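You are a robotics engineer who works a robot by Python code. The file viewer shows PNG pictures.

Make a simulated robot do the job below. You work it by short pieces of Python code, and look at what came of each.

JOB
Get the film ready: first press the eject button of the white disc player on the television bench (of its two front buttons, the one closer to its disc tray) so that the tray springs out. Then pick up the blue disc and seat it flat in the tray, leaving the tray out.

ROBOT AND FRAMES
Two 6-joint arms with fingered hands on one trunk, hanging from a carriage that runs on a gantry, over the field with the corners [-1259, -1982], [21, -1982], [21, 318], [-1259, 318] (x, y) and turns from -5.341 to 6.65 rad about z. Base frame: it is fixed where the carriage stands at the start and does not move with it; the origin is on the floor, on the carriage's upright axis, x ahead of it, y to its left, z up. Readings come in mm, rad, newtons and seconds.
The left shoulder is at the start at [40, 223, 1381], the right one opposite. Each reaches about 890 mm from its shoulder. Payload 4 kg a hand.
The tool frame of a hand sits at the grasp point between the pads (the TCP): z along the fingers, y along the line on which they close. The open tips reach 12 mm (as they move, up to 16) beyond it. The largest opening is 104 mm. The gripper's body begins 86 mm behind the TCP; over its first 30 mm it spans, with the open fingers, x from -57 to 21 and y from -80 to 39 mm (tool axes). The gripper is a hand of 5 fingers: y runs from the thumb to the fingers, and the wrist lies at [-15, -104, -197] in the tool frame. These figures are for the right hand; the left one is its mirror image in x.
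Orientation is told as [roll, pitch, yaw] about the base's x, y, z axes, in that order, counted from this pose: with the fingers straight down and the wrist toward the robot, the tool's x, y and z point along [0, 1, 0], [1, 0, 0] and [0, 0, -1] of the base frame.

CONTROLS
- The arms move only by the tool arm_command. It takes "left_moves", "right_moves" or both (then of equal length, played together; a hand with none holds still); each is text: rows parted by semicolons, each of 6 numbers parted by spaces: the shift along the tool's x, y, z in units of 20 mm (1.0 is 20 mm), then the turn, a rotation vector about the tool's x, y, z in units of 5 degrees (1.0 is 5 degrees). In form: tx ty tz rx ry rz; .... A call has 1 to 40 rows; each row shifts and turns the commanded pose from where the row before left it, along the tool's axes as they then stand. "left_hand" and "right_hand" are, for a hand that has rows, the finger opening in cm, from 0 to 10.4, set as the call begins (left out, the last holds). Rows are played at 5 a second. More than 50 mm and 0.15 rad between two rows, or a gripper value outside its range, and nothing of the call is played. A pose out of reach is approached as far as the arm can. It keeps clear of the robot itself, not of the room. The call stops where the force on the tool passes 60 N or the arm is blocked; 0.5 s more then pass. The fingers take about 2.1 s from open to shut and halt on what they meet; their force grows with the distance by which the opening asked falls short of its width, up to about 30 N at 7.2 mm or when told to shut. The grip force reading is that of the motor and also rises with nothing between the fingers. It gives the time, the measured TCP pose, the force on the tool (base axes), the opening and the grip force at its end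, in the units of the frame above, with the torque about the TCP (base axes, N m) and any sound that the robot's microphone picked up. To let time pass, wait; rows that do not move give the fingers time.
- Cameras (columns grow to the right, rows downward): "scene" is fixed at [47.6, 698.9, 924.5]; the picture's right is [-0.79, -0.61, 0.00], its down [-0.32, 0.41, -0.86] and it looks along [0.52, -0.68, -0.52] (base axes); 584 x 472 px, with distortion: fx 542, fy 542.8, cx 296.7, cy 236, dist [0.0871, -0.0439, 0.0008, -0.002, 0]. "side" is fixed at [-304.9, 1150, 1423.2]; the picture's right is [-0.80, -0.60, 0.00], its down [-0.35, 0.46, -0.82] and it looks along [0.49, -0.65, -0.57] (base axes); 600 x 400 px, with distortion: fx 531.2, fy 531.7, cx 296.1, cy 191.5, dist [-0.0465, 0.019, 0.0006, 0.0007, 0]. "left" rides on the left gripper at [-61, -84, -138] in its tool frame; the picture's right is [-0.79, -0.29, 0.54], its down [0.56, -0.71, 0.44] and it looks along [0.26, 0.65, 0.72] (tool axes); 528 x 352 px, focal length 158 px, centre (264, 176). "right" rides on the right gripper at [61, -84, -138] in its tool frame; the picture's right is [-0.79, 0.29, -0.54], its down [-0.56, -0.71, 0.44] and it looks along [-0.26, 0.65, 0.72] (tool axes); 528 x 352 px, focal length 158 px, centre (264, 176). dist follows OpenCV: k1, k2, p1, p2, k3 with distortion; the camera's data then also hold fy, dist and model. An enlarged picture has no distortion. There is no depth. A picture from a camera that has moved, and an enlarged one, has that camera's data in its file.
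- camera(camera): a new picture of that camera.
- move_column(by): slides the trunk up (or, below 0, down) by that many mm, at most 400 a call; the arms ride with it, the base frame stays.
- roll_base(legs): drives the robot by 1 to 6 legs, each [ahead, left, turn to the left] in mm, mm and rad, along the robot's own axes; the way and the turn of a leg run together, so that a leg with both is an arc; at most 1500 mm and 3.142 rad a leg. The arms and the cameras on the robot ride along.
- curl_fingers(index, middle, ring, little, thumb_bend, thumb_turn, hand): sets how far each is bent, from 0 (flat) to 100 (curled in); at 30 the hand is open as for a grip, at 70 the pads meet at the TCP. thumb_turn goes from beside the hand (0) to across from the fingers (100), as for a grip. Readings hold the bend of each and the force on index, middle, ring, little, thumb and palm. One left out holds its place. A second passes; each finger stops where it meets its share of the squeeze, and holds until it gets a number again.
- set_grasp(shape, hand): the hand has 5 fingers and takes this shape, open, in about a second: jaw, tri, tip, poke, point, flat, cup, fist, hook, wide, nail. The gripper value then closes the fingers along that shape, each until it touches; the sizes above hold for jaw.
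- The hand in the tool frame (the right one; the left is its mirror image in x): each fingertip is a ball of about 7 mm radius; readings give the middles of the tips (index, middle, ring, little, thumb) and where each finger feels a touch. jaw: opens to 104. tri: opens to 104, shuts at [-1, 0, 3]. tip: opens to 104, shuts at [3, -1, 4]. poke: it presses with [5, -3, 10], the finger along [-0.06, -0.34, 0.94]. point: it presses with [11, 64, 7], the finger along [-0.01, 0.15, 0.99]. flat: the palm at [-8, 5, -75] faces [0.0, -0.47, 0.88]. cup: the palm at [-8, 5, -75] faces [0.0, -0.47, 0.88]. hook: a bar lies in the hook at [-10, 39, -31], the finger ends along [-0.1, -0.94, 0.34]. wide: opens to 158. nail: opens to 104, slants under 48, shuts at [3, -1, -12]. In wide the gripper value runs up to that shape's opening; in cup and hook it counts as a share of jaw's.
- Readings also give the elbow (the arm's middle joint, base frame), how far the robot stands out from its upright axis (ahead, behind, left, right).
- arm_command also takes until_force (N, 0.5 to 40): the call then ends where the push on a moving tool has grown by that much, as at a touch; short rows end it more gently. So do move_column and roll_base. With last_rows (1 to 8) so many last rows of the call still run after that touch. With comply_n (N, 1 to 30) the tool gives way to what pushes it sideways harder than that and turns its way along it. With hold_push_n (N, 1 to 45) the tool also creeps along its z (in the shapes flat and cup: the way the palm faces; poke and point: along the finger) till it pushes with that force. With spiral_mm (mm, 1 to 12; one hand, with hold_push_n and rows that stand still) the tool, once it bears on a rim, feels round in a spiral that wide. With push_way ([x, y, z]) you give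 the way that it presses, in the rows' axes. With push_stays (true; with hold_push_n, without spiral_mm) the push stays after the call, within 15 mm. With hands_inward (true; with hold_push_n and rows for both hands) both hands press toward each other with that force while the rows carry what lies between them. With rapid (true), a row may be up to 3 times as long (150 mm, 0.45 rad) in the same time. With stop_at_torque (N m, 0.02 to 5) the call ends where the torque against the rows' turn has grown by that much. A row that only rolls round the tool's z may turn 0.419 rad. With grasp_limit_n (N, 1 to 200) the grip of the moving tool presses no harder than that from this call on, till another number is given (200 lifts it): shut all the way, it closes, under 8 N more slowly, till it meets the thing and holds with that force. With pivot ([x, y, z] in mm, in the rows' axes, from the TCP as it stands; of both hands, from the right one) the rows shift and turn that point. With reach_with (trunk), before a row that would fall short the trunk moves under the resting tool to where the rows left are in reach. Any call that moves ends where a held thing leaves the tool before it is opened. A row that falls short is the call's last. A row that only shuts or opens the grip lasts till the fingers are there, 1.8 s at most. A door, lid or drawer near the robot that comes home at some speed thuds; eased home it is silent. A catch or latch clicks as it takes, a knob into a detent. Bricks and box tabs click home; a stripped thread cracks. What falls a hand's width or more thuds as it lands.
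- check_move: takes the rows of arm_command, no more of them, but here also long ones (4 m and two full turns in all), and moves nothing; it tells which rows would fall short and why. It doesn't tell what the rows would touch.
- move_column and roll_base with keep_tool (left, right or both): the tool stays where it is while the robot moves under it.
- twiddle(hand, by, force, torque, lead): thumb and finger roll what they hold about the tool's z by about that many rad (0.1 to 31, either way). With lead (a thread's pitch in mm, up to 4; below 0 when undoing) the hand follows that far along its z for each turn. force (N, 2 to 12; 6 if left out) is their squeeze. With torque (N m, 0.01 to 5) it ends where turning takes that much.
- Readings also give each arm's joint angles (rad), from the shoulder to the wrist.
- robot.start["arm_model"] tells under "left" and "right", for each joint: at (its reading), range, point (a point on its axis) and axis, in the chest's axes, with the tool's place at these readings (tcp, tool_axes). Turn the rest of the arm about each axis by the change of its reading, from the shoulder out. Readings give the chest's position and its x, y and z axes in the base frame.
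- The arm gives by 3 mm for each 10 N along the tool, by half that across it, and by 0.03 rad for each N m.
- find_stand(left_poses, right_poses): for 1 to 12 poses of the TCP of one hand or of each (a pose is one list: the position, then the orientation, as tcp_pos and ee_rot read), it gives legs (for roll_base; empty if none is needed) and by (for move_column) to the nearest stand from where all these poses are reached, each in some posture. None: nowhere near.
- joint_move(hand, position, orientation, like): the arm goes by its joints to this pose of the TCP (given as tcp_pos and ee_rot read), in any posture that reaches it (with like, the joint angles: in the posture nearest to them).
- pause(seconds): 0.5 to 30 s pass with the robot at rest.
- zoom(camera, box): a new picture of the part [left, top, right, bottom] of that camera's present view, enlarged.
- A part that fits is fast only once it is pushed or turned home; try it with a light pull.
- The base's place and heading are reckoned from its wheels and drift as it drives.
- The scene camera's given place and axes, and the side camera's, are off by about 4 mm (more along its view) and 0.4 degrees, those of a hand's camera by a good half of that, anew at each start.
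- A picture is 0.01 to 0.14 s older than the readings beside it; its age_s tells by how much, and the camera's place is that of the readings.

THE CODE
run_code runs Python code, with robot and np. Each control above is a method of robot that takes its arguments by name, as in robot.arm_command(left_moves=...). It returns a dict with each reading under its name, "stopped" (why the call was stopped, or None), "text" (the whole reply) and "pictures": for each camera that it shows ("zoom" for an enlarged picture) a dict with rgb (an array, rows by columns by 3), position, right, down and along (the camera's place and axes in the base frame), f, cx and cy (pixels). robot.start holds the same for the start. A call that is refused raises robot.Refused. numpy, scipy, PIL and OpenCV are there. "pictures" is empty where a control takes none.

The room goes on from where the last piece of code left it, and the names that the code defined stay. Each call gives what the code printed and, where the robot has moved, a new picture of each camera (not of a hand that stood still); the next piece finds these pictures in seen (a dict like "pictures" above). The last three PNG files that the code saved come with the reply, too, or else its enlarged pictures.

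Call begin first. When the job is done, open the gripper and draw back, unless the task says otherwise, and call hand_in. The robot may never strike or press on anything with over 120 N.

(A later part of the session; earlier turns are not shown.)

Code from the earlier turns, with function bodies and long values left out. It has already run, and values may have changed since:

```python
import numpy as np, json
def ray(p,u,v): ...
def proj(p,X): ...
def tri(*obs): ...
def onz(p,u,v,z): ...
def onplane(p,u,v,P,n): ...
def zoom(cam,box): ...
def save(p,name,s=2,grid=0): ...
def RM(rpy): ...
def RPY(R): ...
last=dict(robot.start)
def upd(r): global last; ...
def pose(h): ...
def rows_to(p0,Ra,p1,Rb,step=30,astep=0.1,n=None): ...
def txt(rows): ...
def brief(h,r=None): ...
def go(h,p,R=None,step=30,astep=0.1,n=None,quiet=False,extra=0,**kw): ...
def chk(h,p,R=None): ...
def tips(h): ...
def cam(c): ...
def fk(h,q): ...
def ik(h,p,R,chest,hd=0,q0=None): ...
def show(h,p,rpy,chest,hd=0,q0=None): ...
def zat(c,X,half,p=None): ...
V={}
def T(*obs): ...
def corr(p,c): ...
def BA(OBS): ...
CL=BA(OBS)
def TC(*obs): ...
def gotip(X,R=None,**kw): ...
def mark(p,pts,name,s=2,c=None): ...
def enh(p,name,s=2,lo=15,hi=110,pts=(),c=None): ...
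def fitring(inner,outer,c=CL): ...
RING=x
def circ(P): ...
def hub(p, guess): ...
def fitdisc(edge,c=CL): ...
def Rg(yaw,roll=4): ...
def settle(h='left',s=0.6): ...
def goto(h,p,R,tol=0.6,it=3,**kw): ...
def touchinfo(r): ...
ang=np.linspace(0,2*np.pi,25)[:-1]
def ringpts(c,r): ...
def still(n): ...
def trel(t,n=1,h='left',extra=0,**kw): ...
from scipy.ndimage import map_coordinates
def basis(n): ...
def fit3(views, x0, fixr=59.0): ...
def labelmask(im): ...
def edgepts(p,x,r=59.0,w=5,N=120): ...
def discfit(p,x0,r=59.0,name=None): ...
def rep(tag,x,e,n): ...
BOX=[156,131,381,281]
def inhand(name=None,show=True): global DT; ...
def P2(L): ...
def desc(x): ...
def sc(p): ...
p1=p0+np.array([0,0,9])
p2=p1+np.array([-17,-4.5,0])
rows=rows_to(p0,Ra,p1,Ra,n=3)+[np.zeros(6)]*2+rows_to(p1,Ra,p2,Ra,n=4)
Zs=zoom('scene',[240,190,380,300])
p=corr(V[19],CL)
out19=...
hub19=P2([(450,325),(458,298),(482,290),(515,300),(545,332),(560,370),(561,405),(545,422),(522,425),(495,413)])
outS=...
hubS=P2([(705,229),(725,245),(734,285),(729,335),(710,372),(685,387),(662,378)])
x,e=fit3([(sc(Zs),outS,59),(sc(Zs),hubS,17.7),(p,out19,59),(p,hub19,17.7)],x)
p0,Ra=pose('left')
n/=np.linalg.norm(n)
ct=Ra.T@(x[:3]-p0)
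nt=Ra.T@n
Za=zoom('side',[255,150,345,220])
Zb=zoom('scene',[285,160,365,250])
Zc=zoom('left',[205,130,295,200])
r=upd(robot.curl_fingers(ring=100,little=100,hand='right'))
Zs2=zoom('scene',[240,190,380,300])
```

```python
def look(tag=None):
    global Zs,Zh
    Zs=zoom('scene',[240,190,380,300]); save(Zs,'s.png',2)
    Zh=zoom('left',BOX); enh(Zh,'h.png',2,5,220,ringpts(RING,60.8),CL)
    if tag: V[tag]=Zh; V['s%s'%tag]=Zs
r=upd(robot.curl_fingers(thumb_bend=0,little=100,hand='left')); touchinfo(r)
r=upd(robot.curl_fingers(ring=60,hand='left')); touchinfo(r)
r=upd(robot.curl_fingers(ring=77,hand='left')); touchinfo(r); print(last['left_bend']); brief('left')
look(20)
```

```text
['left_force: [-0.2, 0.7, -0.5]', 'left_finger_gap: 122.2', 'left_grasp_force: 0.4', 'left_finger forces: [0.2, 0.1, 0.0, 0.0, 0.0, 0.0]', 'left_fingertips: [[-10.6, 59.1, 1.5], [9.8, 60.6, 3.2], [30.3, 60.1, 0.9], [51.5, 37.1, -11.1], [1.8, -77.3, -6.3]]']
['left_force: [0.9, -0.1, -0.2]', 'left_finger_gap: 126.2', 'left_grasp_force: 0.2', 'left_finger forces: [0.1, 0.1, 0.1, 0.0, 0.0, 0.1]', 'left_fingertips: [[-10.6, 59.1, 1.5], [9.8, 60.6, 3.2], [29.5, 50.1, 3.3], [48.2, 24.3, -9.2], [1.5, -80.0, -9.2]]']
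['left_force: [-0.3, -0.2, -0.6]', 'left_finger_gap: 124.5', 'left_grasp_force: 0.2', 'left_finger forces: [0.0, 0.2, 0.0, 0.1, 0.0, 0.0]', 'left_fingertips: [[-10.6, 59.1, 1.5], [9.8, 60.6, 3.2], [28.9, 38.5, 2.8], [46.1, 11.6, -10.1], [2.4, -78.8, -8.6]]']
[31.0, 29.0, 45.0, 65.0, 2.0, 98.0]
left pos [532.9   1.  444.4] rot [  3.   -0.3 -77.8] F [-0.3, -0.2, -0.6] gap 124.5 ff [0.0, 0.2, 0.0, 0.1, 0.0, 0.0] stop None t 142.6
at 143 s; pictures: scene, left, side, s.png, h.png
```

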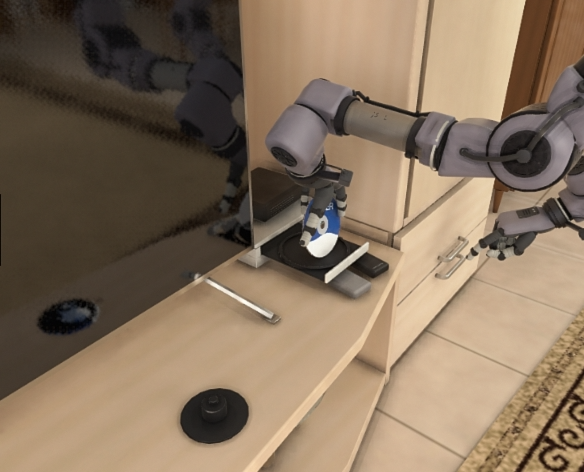

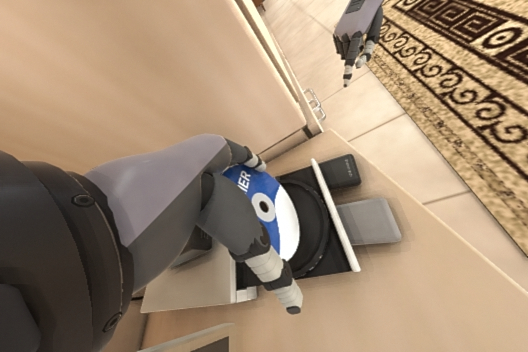

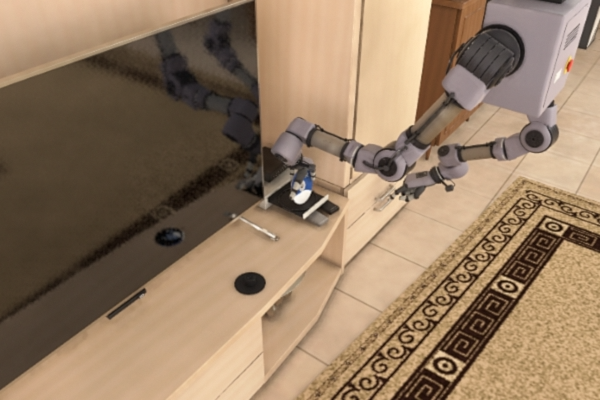

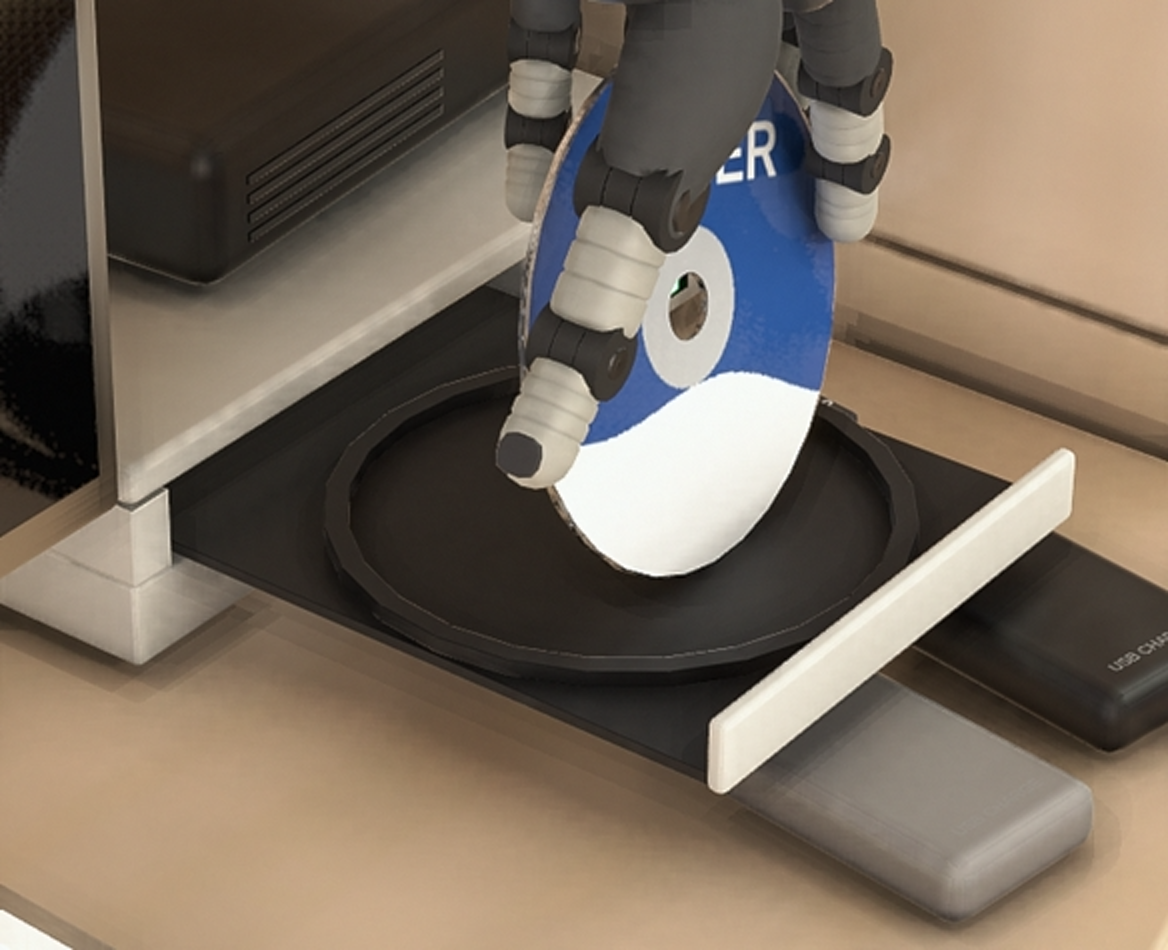

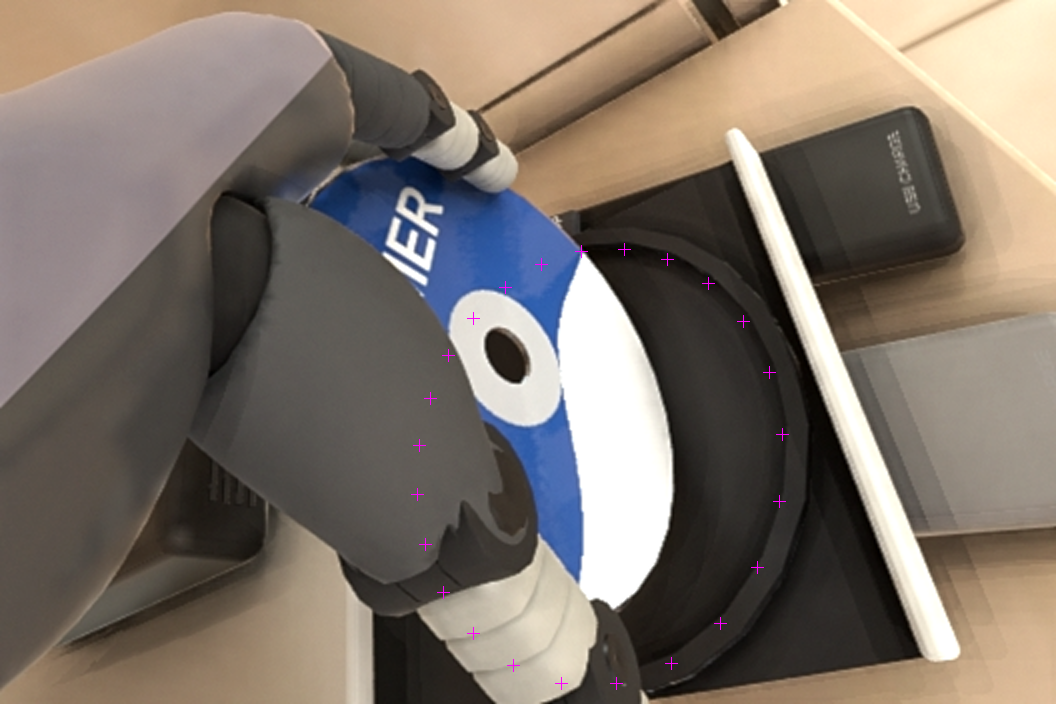

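```python
for i in range(4):
    r=settle(s=1.0); print(last['left_fingertips'],last['left_bend'],last['left_finger forces'])
look(21)
```

```text
[[-10.6, 59.1, 1.5], [9.8, 60.6, 3.2], [27.8, 29.5, 3.1], [43.8, 2.9, -11.9], [0.8, -69.8, -3.8]] [31.0, 29.0, 52.0, 71.0, 10.0, 98.0] [0.1, 0.1, 0.0, 0.1, 0.1, 0.0]
[[-10.6, 59.1, 1.5], [9.8, 60.6, 3.2], [27.8, 19.9, 1.2], [41.7, -5.5, -14.1], [1.5, -72.3, -3.4]] [31.0, 29.0, 60.0, 74.0, 0.0, 97.0] [0.1, 0.1, 0.0, 0.1, 0.0, 0.0]
[[-10.6, 59.1, 1.5], [9.8, 60.6, 3.2], [27.2, 11.0, -1.9], [41.2, -9.7, -15.8], [1.3, -73.5, -5.2]] [31.0, 29.0, 69.0, 76.0, 7.0, 97.0] [0.0, 0.1, 0.0, 0.0, 0.0, 0.1]
[[-10.6, 59.1, 1.5], [9.8, 60.6, 3.2], [26.2, 2.0, -6.0], [41.1, -10.0, -16.8], [1.9, -77.1, -7.1]] [31.0, 29.0, 73.0, 76.0, 1.0, 98.0] [0.1, 0.1, 0.0, 0.0, 0.0, 0.0]
at 147 s; pictures: scene, side, s.png, h.png
```

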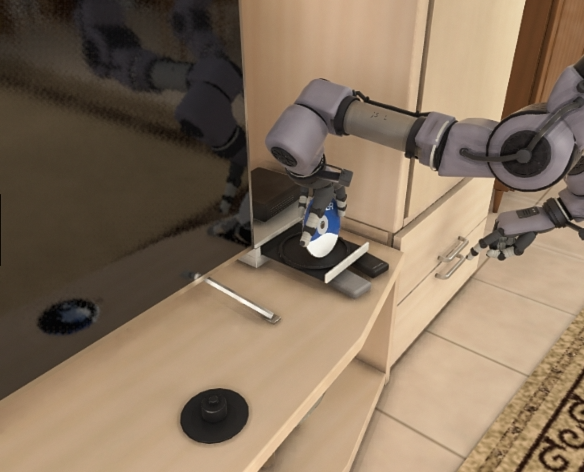

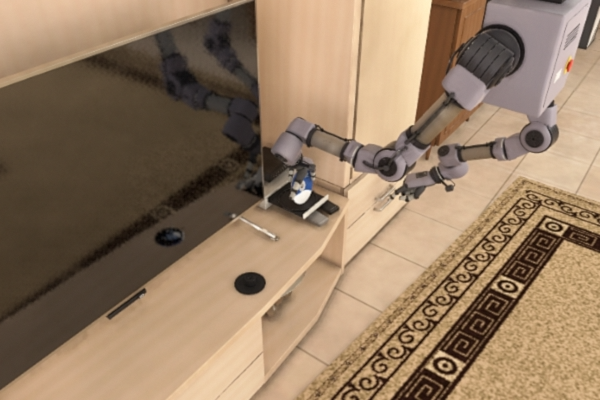

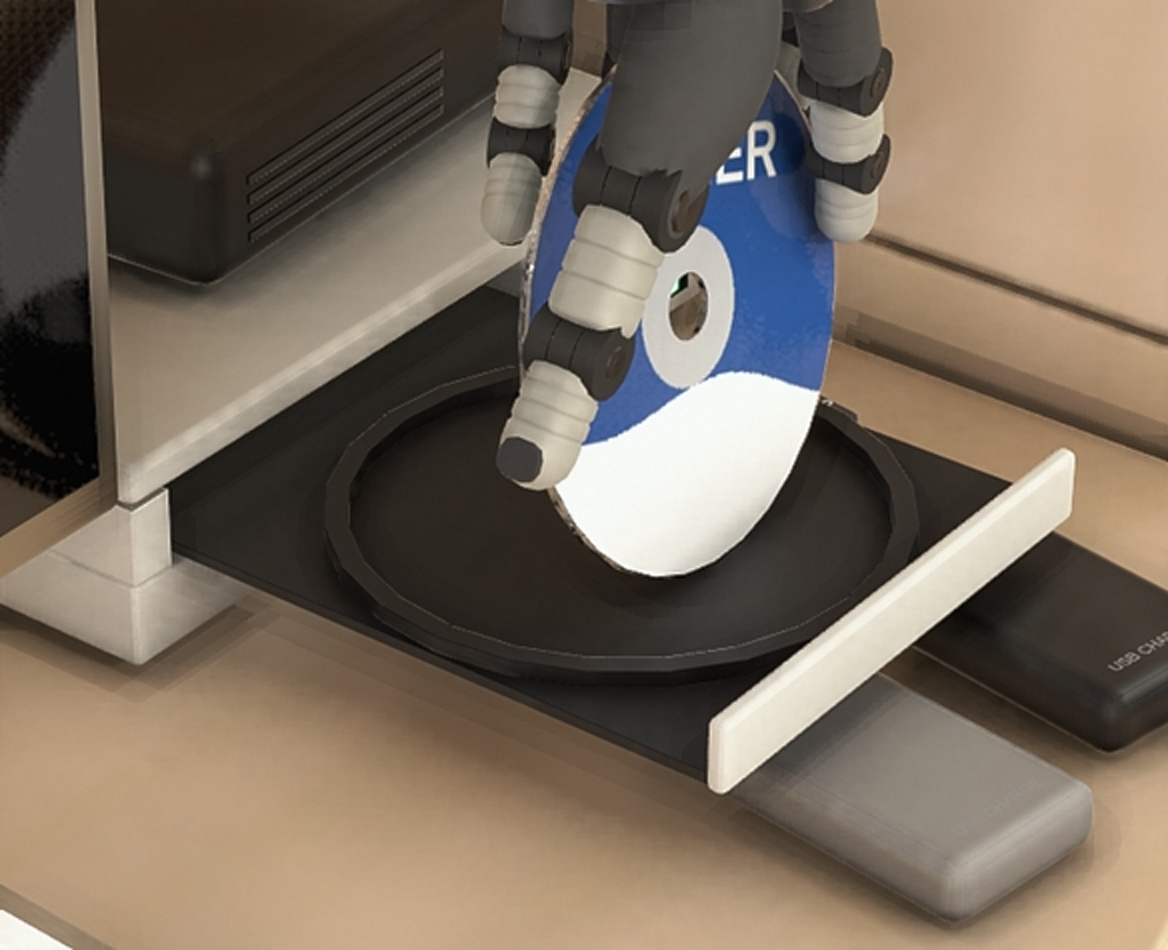

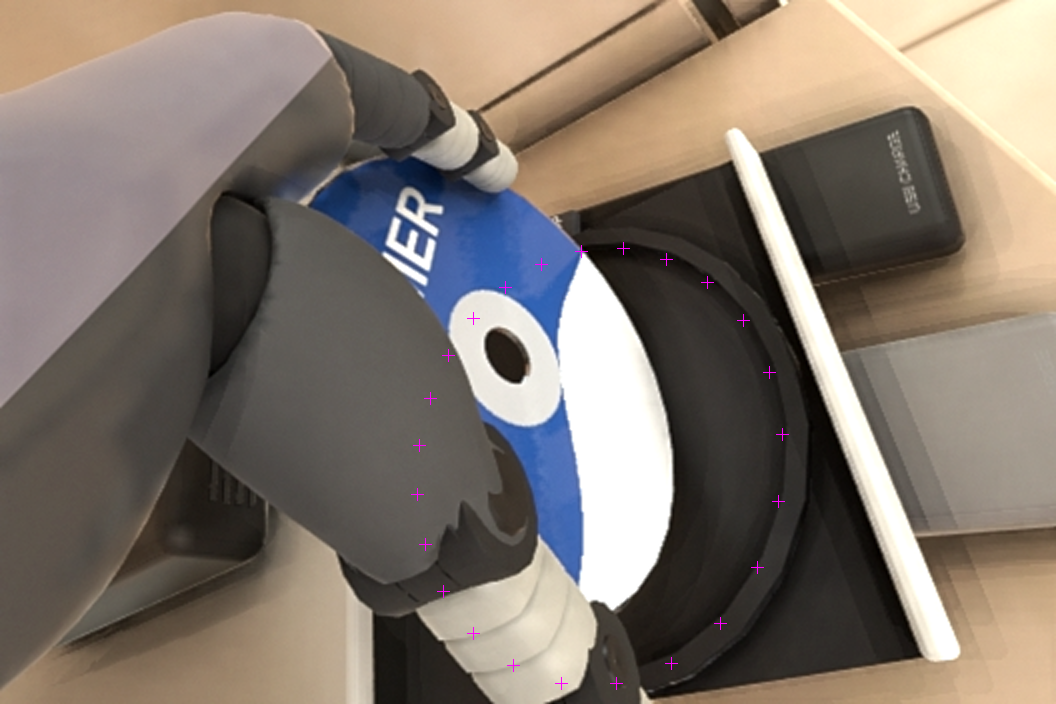

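```python
r=upd(robot.curl_fingers(ring=88,little=100,hand='left'))
for i in range(5):
    r=settle(s=1.0); print(last['left_fingertips'][2:],last['left_bend'],last['left_finger forces'])
touchinfo(r)
look(22)
```

```text
[[24.9, -13.9, -18.7], [40.1, -14.8, -22.8], [2.1, -78.0, -8.1]] [31.0, 29.0, 80.0, 79.0, 0.0, 98.0] [0.1, 0.2, 0.0, 0.0, 0.0, 0.1]
[[24.7, -17.5, -23.8], [39.6, -16.7, -24.1], [2.1, -78.0, -8.1]] [31.0, 29.0, 82.0, 80.0, 0.0, 98.0] [0.1, 0.0, 0.0, 0.1, 0.0, 0.0]
[[24.5, -17.6, -26.1], [39.6, -16.7, -24.1], [2.1, -78.0, -8.1]] [30.0, 29.0, 84.0, 80.0, 0.0, 98.0] [0.0, 0.0, 0.1, 0.0, 0.0, 0.1]
[[25.2, -18.5, -29.8], [39.6, -16.7, -24.1], [2.1, -78.0, -8.1]] [30.0, 29.0, 85.0, 80.0, 0.0, 98.0] [0.0, 0.0, 0.0, 0.0, 0.0, 0.0]
[[26.0, -17.8, -33.1], [39.6, -16.7, -24.1], [2.1, -78.0, -8.1]] [30.0, 29.0, 86.0, 80.0, 0.0, 98.0] [0.1, 0.0, 0.0, 0.0, 0.0, 0.1]
['left_force: [0.2, -0.5, 0.6]', 'left_finger_gap: 123.7', 'left_grasp_force: 0.0', 'left_finger forces: [0.1, 0.0, 0.0, 0.0, 0.0, 0.1]', 'left_fingertips: [[-10.6, 59.1, 1.5], [9.8, 60.6, 3.2], [26.0, -17.8, -33.1], [39.6, -16.7, -24.1], [2.1, -78.0, -8.1]]']
at 153 s; pictures: scene, side, s.png, h.png
```

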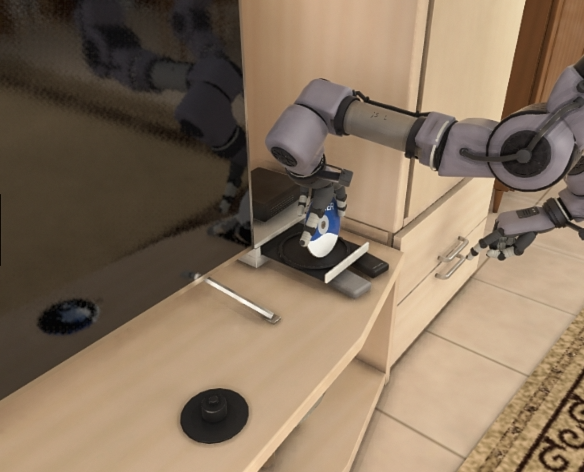

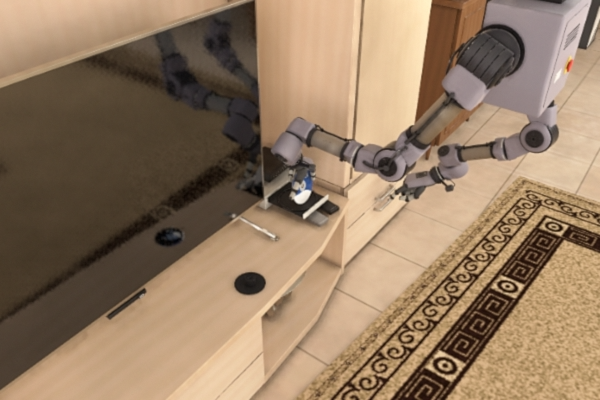

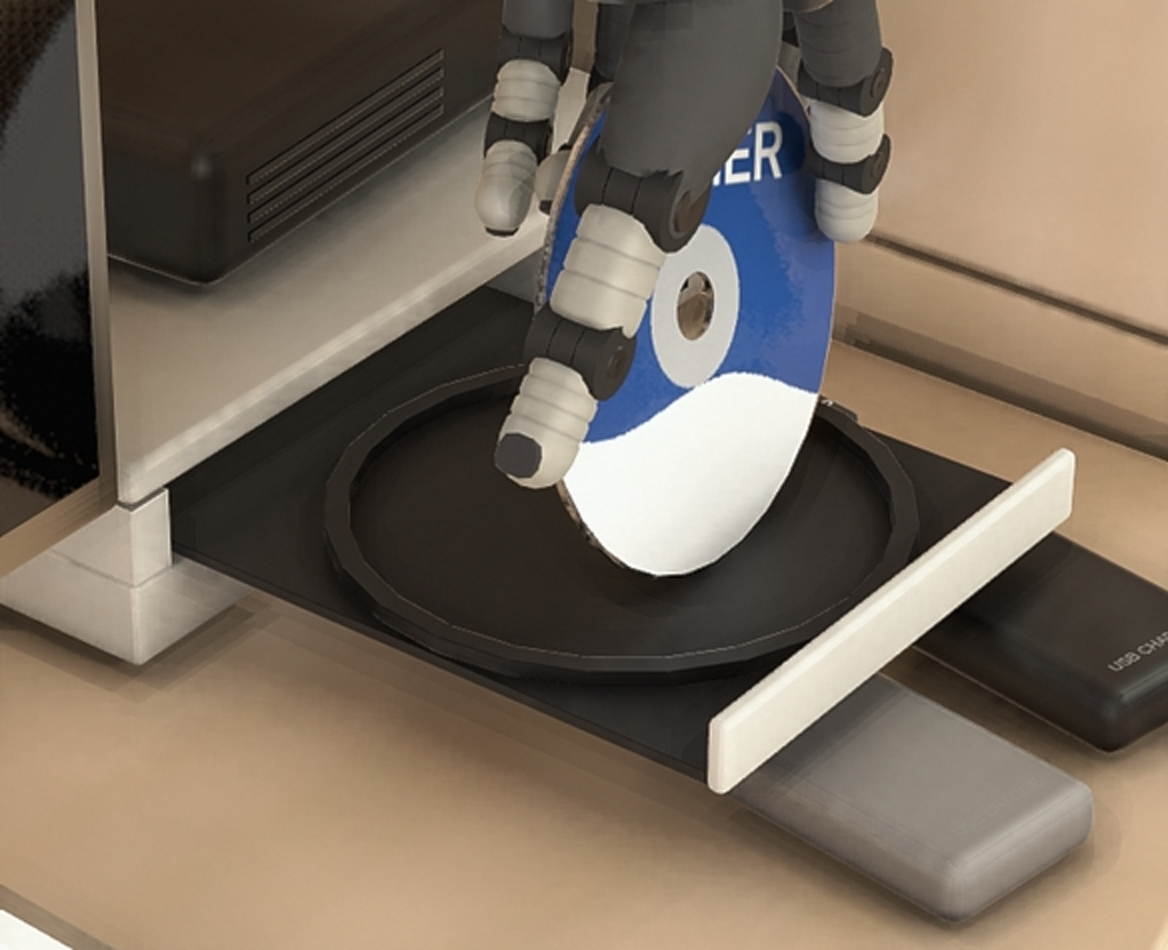

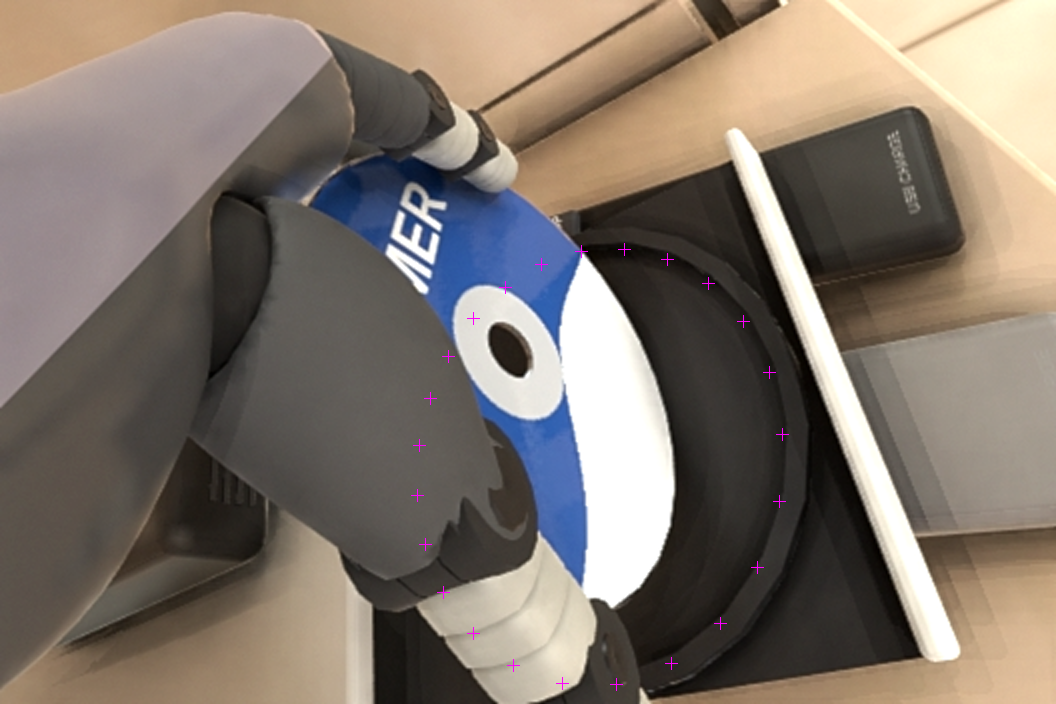

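```python
r=upd(robot.curl_fingers(ring=96,little=100,hand='left'))
for i in range(5):
    r=settle(s=1.5); print(last['left_fingertips'][2:],last['left_bend'],last['left_finger forces'])
touchinfo(r)
look(23)
Zb=zoom('side',[265,155,335,210]); save(Zb,'b.png',2)
```

```text
[[25.2, -20.4, -45.3], [40.2, -16.2, -25.2], [2.1, -78.0, -8.1]] [30.0, 29.0, 91.0, 80.0, 0.0, 98.0] [0.1, 0.1, 0.0, 0.1, 0.0, 0.0]
[[24.8, -19.3, -47.2], [40.2, -16.2, -25.2], [2.1, -78.0, -8.1]] [30.0, 29.0, 92.0, 80.0, 0.0, 98.0] [0.0, 0.0, 0.0, 0.0, 0.1, 0.0]
[[24.9, -16.8, -52.4], [40.2, -16.2, -25.2], [2.1, -78.0, -8.1]] [30.0, 29.0, 94.0, 80.0, 0.0, 98.0] [0.0, 0.0, 0.1, 0.0, 0.1, 0.0]
[[26.5, -13.6, -55.8], [40.2, -16.2, -25.2], [2.1, -78.0, -8.1]] [30.0, 29.0, 96.0, 80.0, 0.0, 98.0] [0.1, 0.0, 0.1, 0.0, 0.1, 0.0]
[[26.5, -13.6, -55.8], [40.2, -16.2, -25.2], [2.1, -78.0, -8.1]] [30.0, 29.0, 96.0, 80.0, 0.0, 98.0] [0.1, 0.0, 0.1, 0.1, 0.0, 0.1]
['left_force: [-0.1, 0.4, 0.3]', 'left_finger_gap: 123.7', 'left_grasp_force: 0.0', 'left_finger forces: [0.1, 0.0, 0.1, 0.1, 0.0, 0.1]', 'left_fingertips: [[-10.6, 59.1, 1.5], [9.8, 60.6, 3.2], [26.5, -13.6, -55.8], [40.2, -16.2, -25.2], [2.1, -78.0, -8.1]]']
at 162 s; pictures: scene, side, s.png, h.png, b.png
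```

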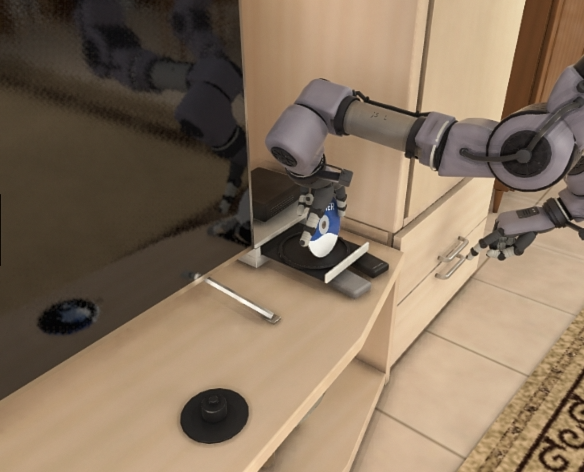

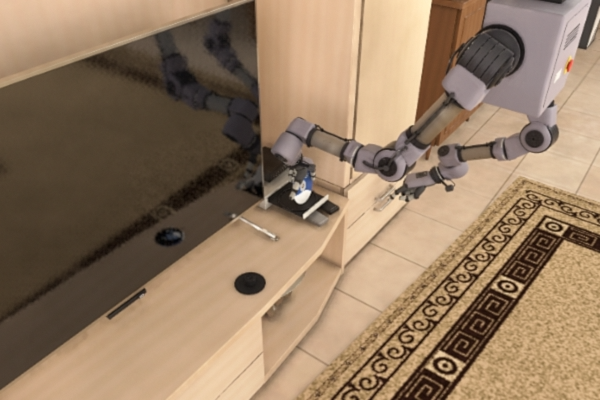

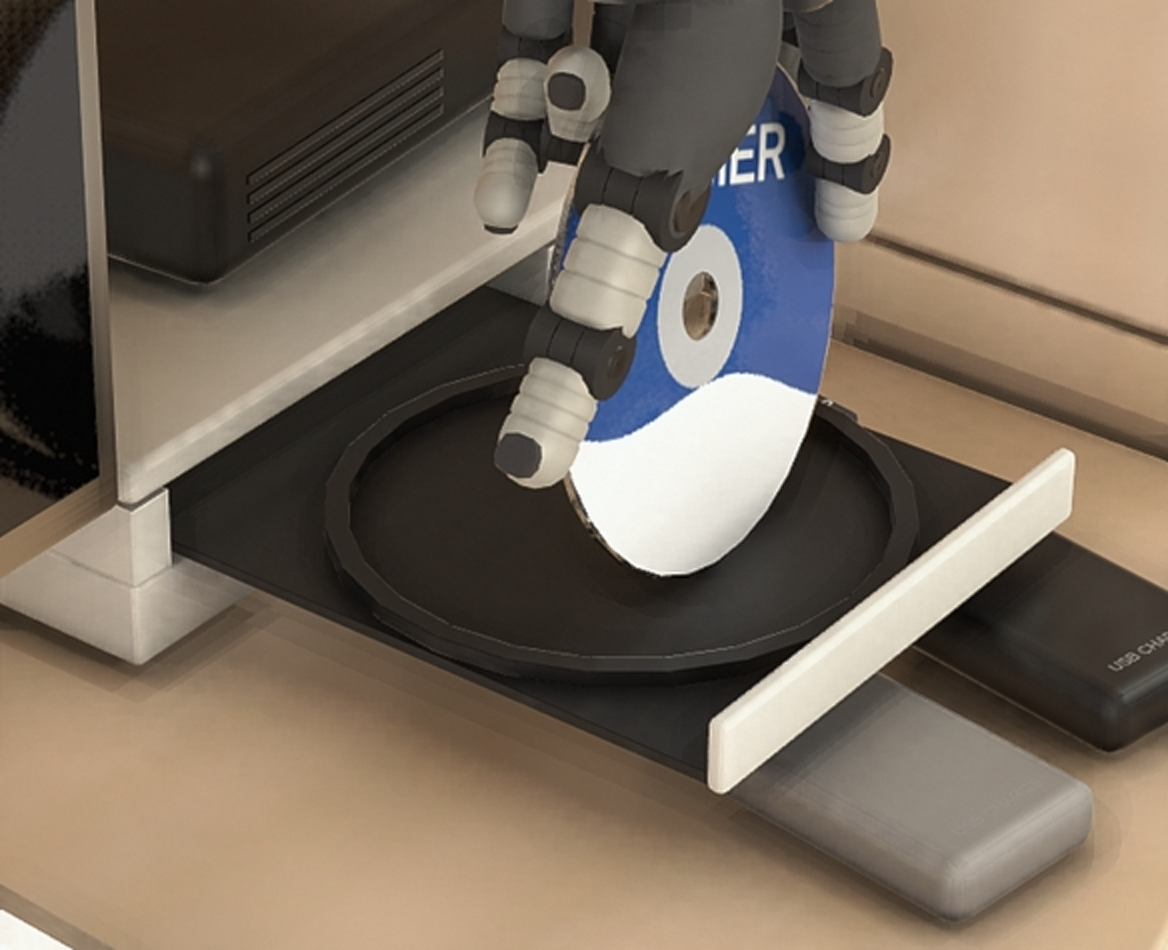

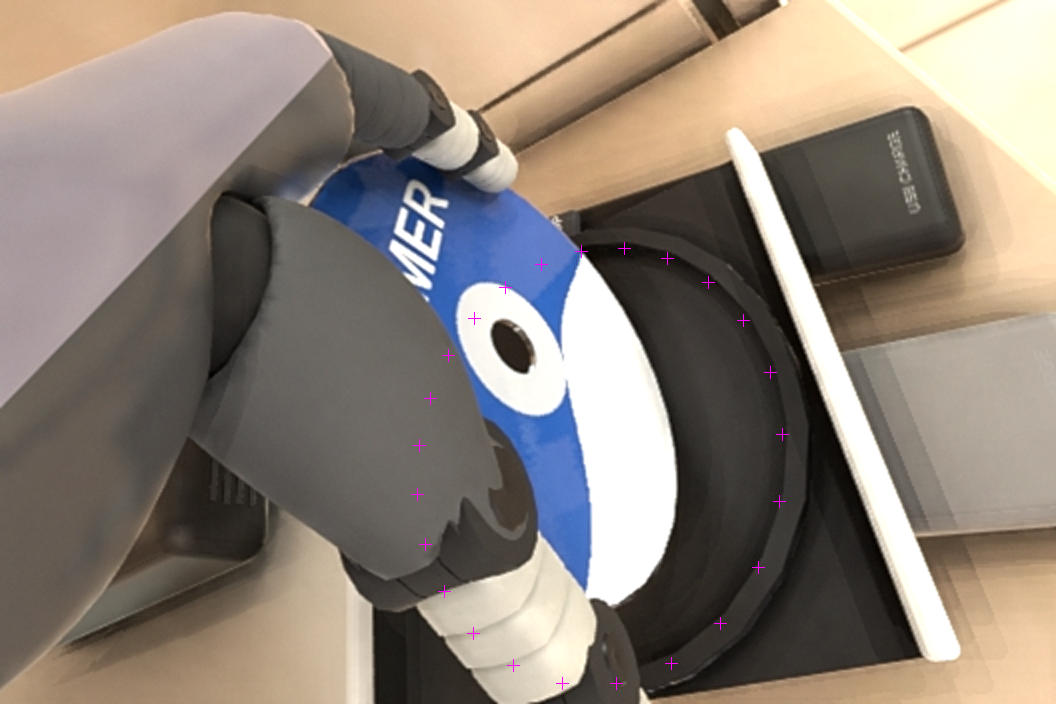

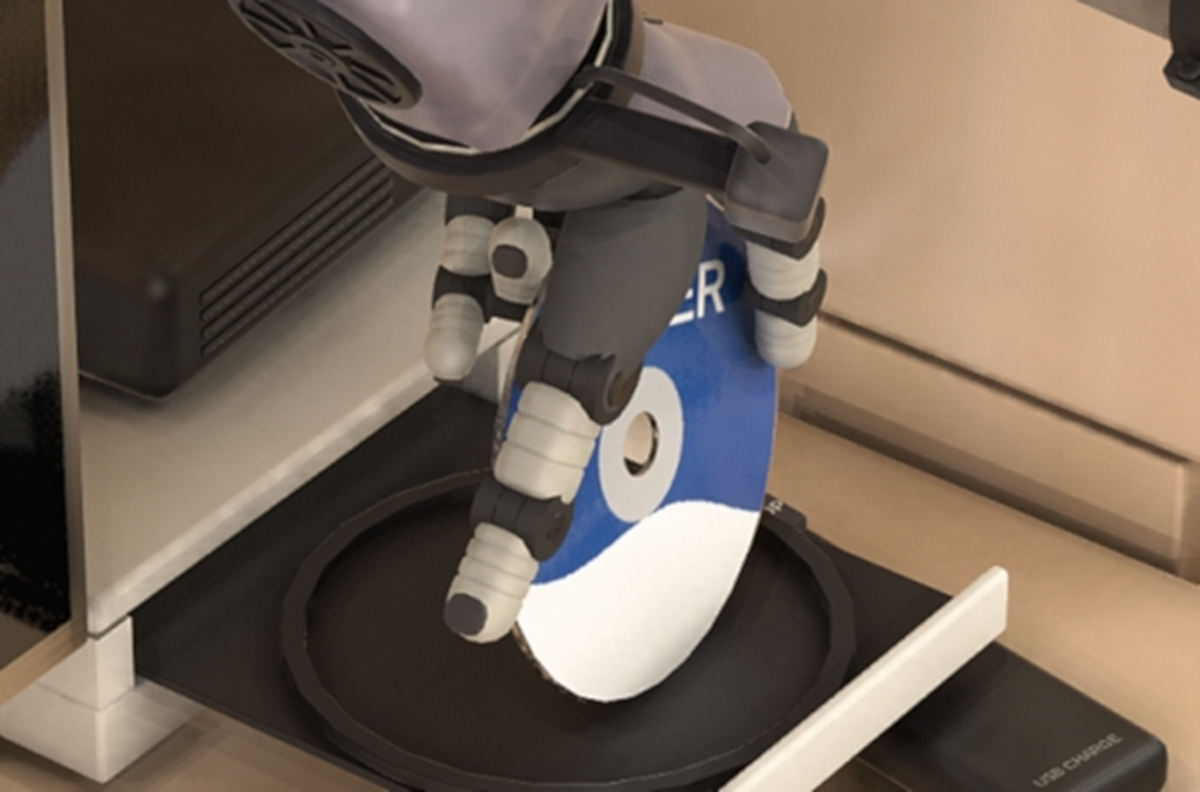

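```python
for b in (22,12,0):
    r=upd(robot.curl_fingers(index=b,hand='left'))
print(last['left_fingertips'],last['left_bend'],last['left_finger forces'])
look(24); save(Zs,'a.png',1)
for b in (26,23,20):
    r=upd(robot.curl_fingers(middle=b,hand='left'))
print(last['left_fingertips'],last['left_bend'],last['left_finger forces'])
look(25)
```

```text
[[-9.2, 47.2, 5.8], [9.8, 60.6, 3.2], [26.5, -13.6, -55.8], [40.2, -16.2, -25.2], [2.1, -78.0, -8.1]] [36.0, 29.0, 96.0, 80.0, 0.0, 98.0] [0.0, 0.1, 0.0, 0.1, 0.1, 0.0]
[[-12.4, 64.9, 0.2], [9.4, 76.4, 1.0], [26.5, -13.6, -55.8], [40.2, -16.2, -25.2], [2.1, -78.0, -8.1]] [26.0, 20.0, 96.0, 80.0, 0.0, 98.0] [0.0, 0.0, 0.0, 0.1, 0.0, 0.0]
at 169 s; pictures: scene, left, side, a.png, s.png, h.png
```

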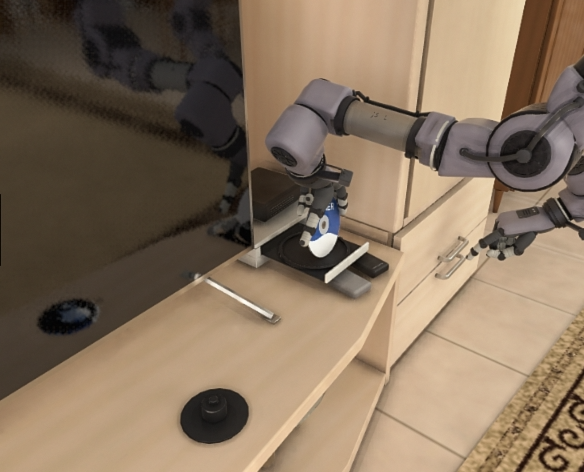

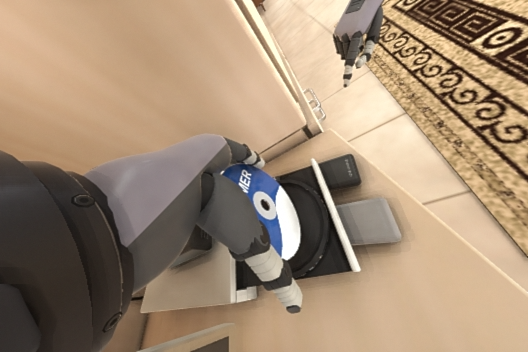

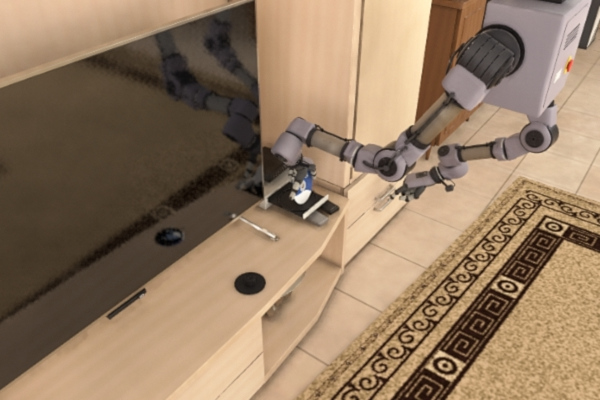

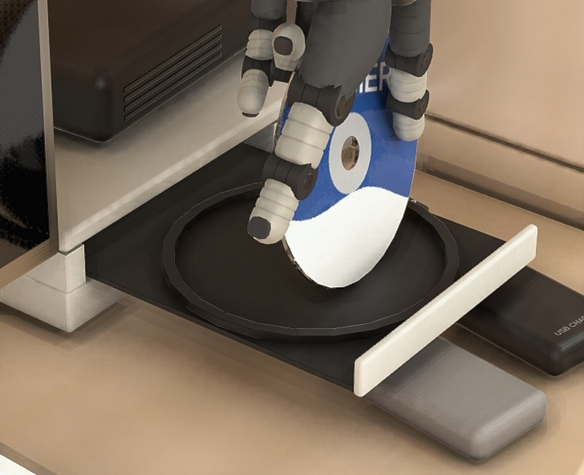

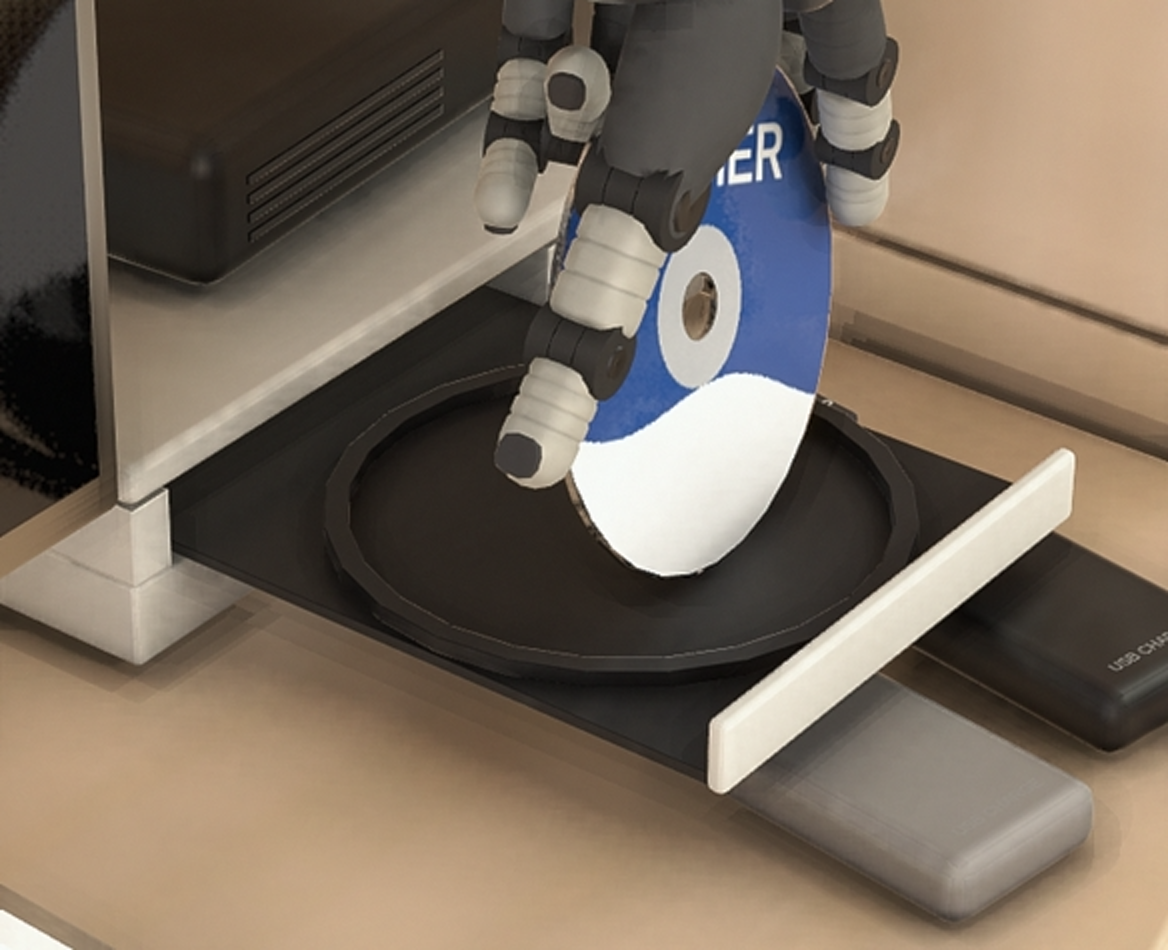

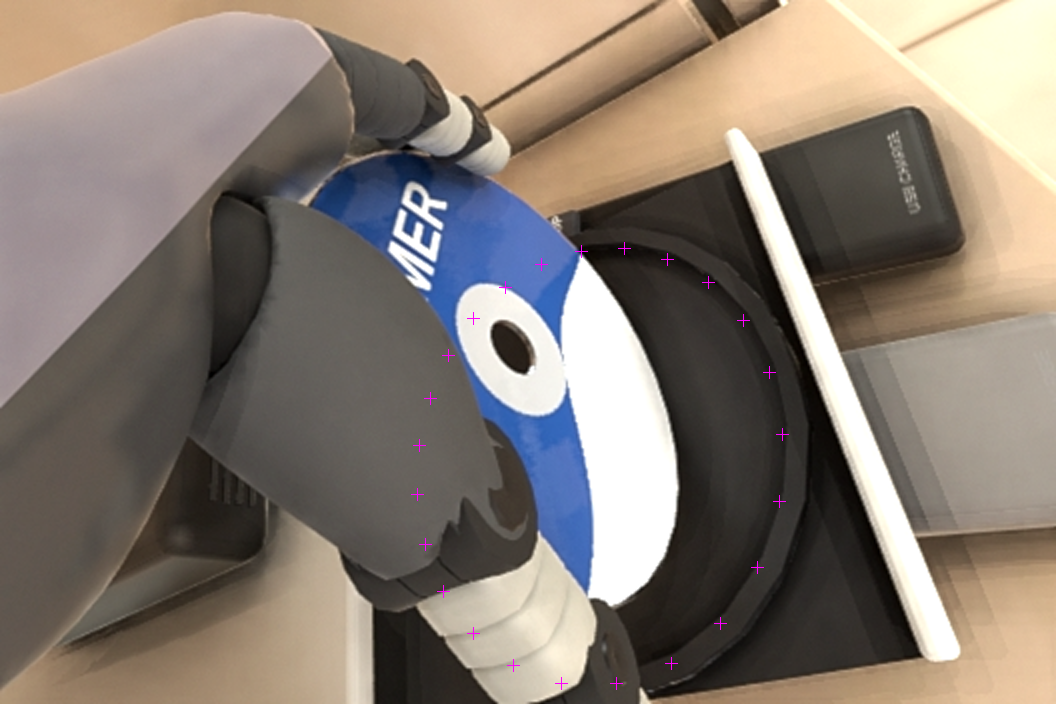

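```python
r=upd(robot.curl_fingers(middle=8,index=5,hand='left'))
for i in range(4):
    r=settle(s=1.0); print(last['left_fingertips'][:3],last['left_bend'],last['left_finger forces'])
look(26)
def hubpts(p,x,r=17.7,w=4,N=60):
    blue,white=labelmask(p['rgb']);m=blue.astype(float)
    a,b,n=basis(np.array([x[3],x[4],1.]));out=[]
    for t in np.linspace(0,2*np.pi,N,endpoint=False):
        rr=np.arange(r-w,r+w,0.1);X=x[:3]+rr[:,None]*(np.cos(t)*a+np.sin(t)*b)
        uv=proj(p,X);s=map_coordinates(m,[uv[:,1],uv[:,0]],order=1,cval=0)
        br=map_coordinates(p['rgb'].min(2).astype(float),[uv[:,1],uv[:,0]],order=1,cval=0)
        if s[:6].max()<.1 and s[-6:].min()>.9 and br[:6].min()>110:
            mid=(br[:6].mean()+br[-6:].mean())/2; out.append(uv[np.argmax(br<mid)])
    return np.array(out).reshape(-1,2)
def fitboth(x0,ph=None,ps=None,ws=(8,5,3),draw=False):
    ph=corr(Zh if ph is None else ph,CL);ps=sc(Zs if ps is None else ps);x=np.array(x0,float)
    for w in ws:
        views=[]
        for p in (ph,ps):
            views+= [(p,edgepts(p,x,59,w).reshape(-1,2),59),(p,hubpts(p,x,17.7,min(w,6)),17.7)]
        x,e=fit3(views,x)
    print('n',[len(v[1]) for v in views],'rms %.2f'%e);low,dn,t=desc(x)
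    p0,Ra=pose('left');top=2*x[:3]-low
    print('top',top,'top in tool',Ra.T@(top-p0),'centre in tool',Ra.T@(x[:3]-p0))
    if draw:
        a,b,n=basis(np.array([x[3],x[4],1.]));pts=[x[:3]+59*(np.cos(t)*a+np.sin(t)*b) for t in ang]+[x[:3]]
        mark(ps,pts,'s.png',2);mark(ph,pts,'h.png',2)
    return x,low,top
X,low,top=fitboth([536.5,-6.5,440,-4.5,-0.9],draw=True)
```

```text
[[-13.8, 87.1, -13.6], [9.7, 89.8, -7.0], [26.5, -13.6, -55.8]] [8.0, 12.0, 96.0, 80.0, 0.0, 98.0] [0.0, 0.0, 0.0, 0.0, 0.0, 0.1]
[[-14.9, 89.6, -17.8], [9.7, 89.8, -7.0], [26.5, -13.6, -55.8]] [6.0, 11.0, 96.0, 80.0, 0.0, 98.0] [0.0, 0.0, 0.0, 0.0, 0.0, 0.0]
[[-15.8, 91.2, -18.6], [9.7, 89.8, -7.0], [26.5, -13.6, -55.8]] [4.0, 11.0, 96.0, 80.0, 0.0, 98.0] [0.1, 0.0, 0.1, 0.0, 0.0, 0.0]
[[-15.8, 91.2, -18.6], [9.7, 89.8, -7.0], [26.5, -13.6, -55.8]] [4.0, 11.0, 96.0, 80.0, 0.0, 98.0] [0.0, 0.0, 0.0, 0.1, 0.0, 0.1]
n [68, 32, 44, 37] rms 0.92
centre [538.   -8.  440.5] tilt 77.3 downhill az -174.1 low [524.9  -9.3 382. ]
top [551.1  -6.6 499.1] top in tool [ 19.   11.6 -53.7] centre in tool [2.9 9.8 4.1]
at 175 s; pictures: scene, left, side, s.png, h.png
```

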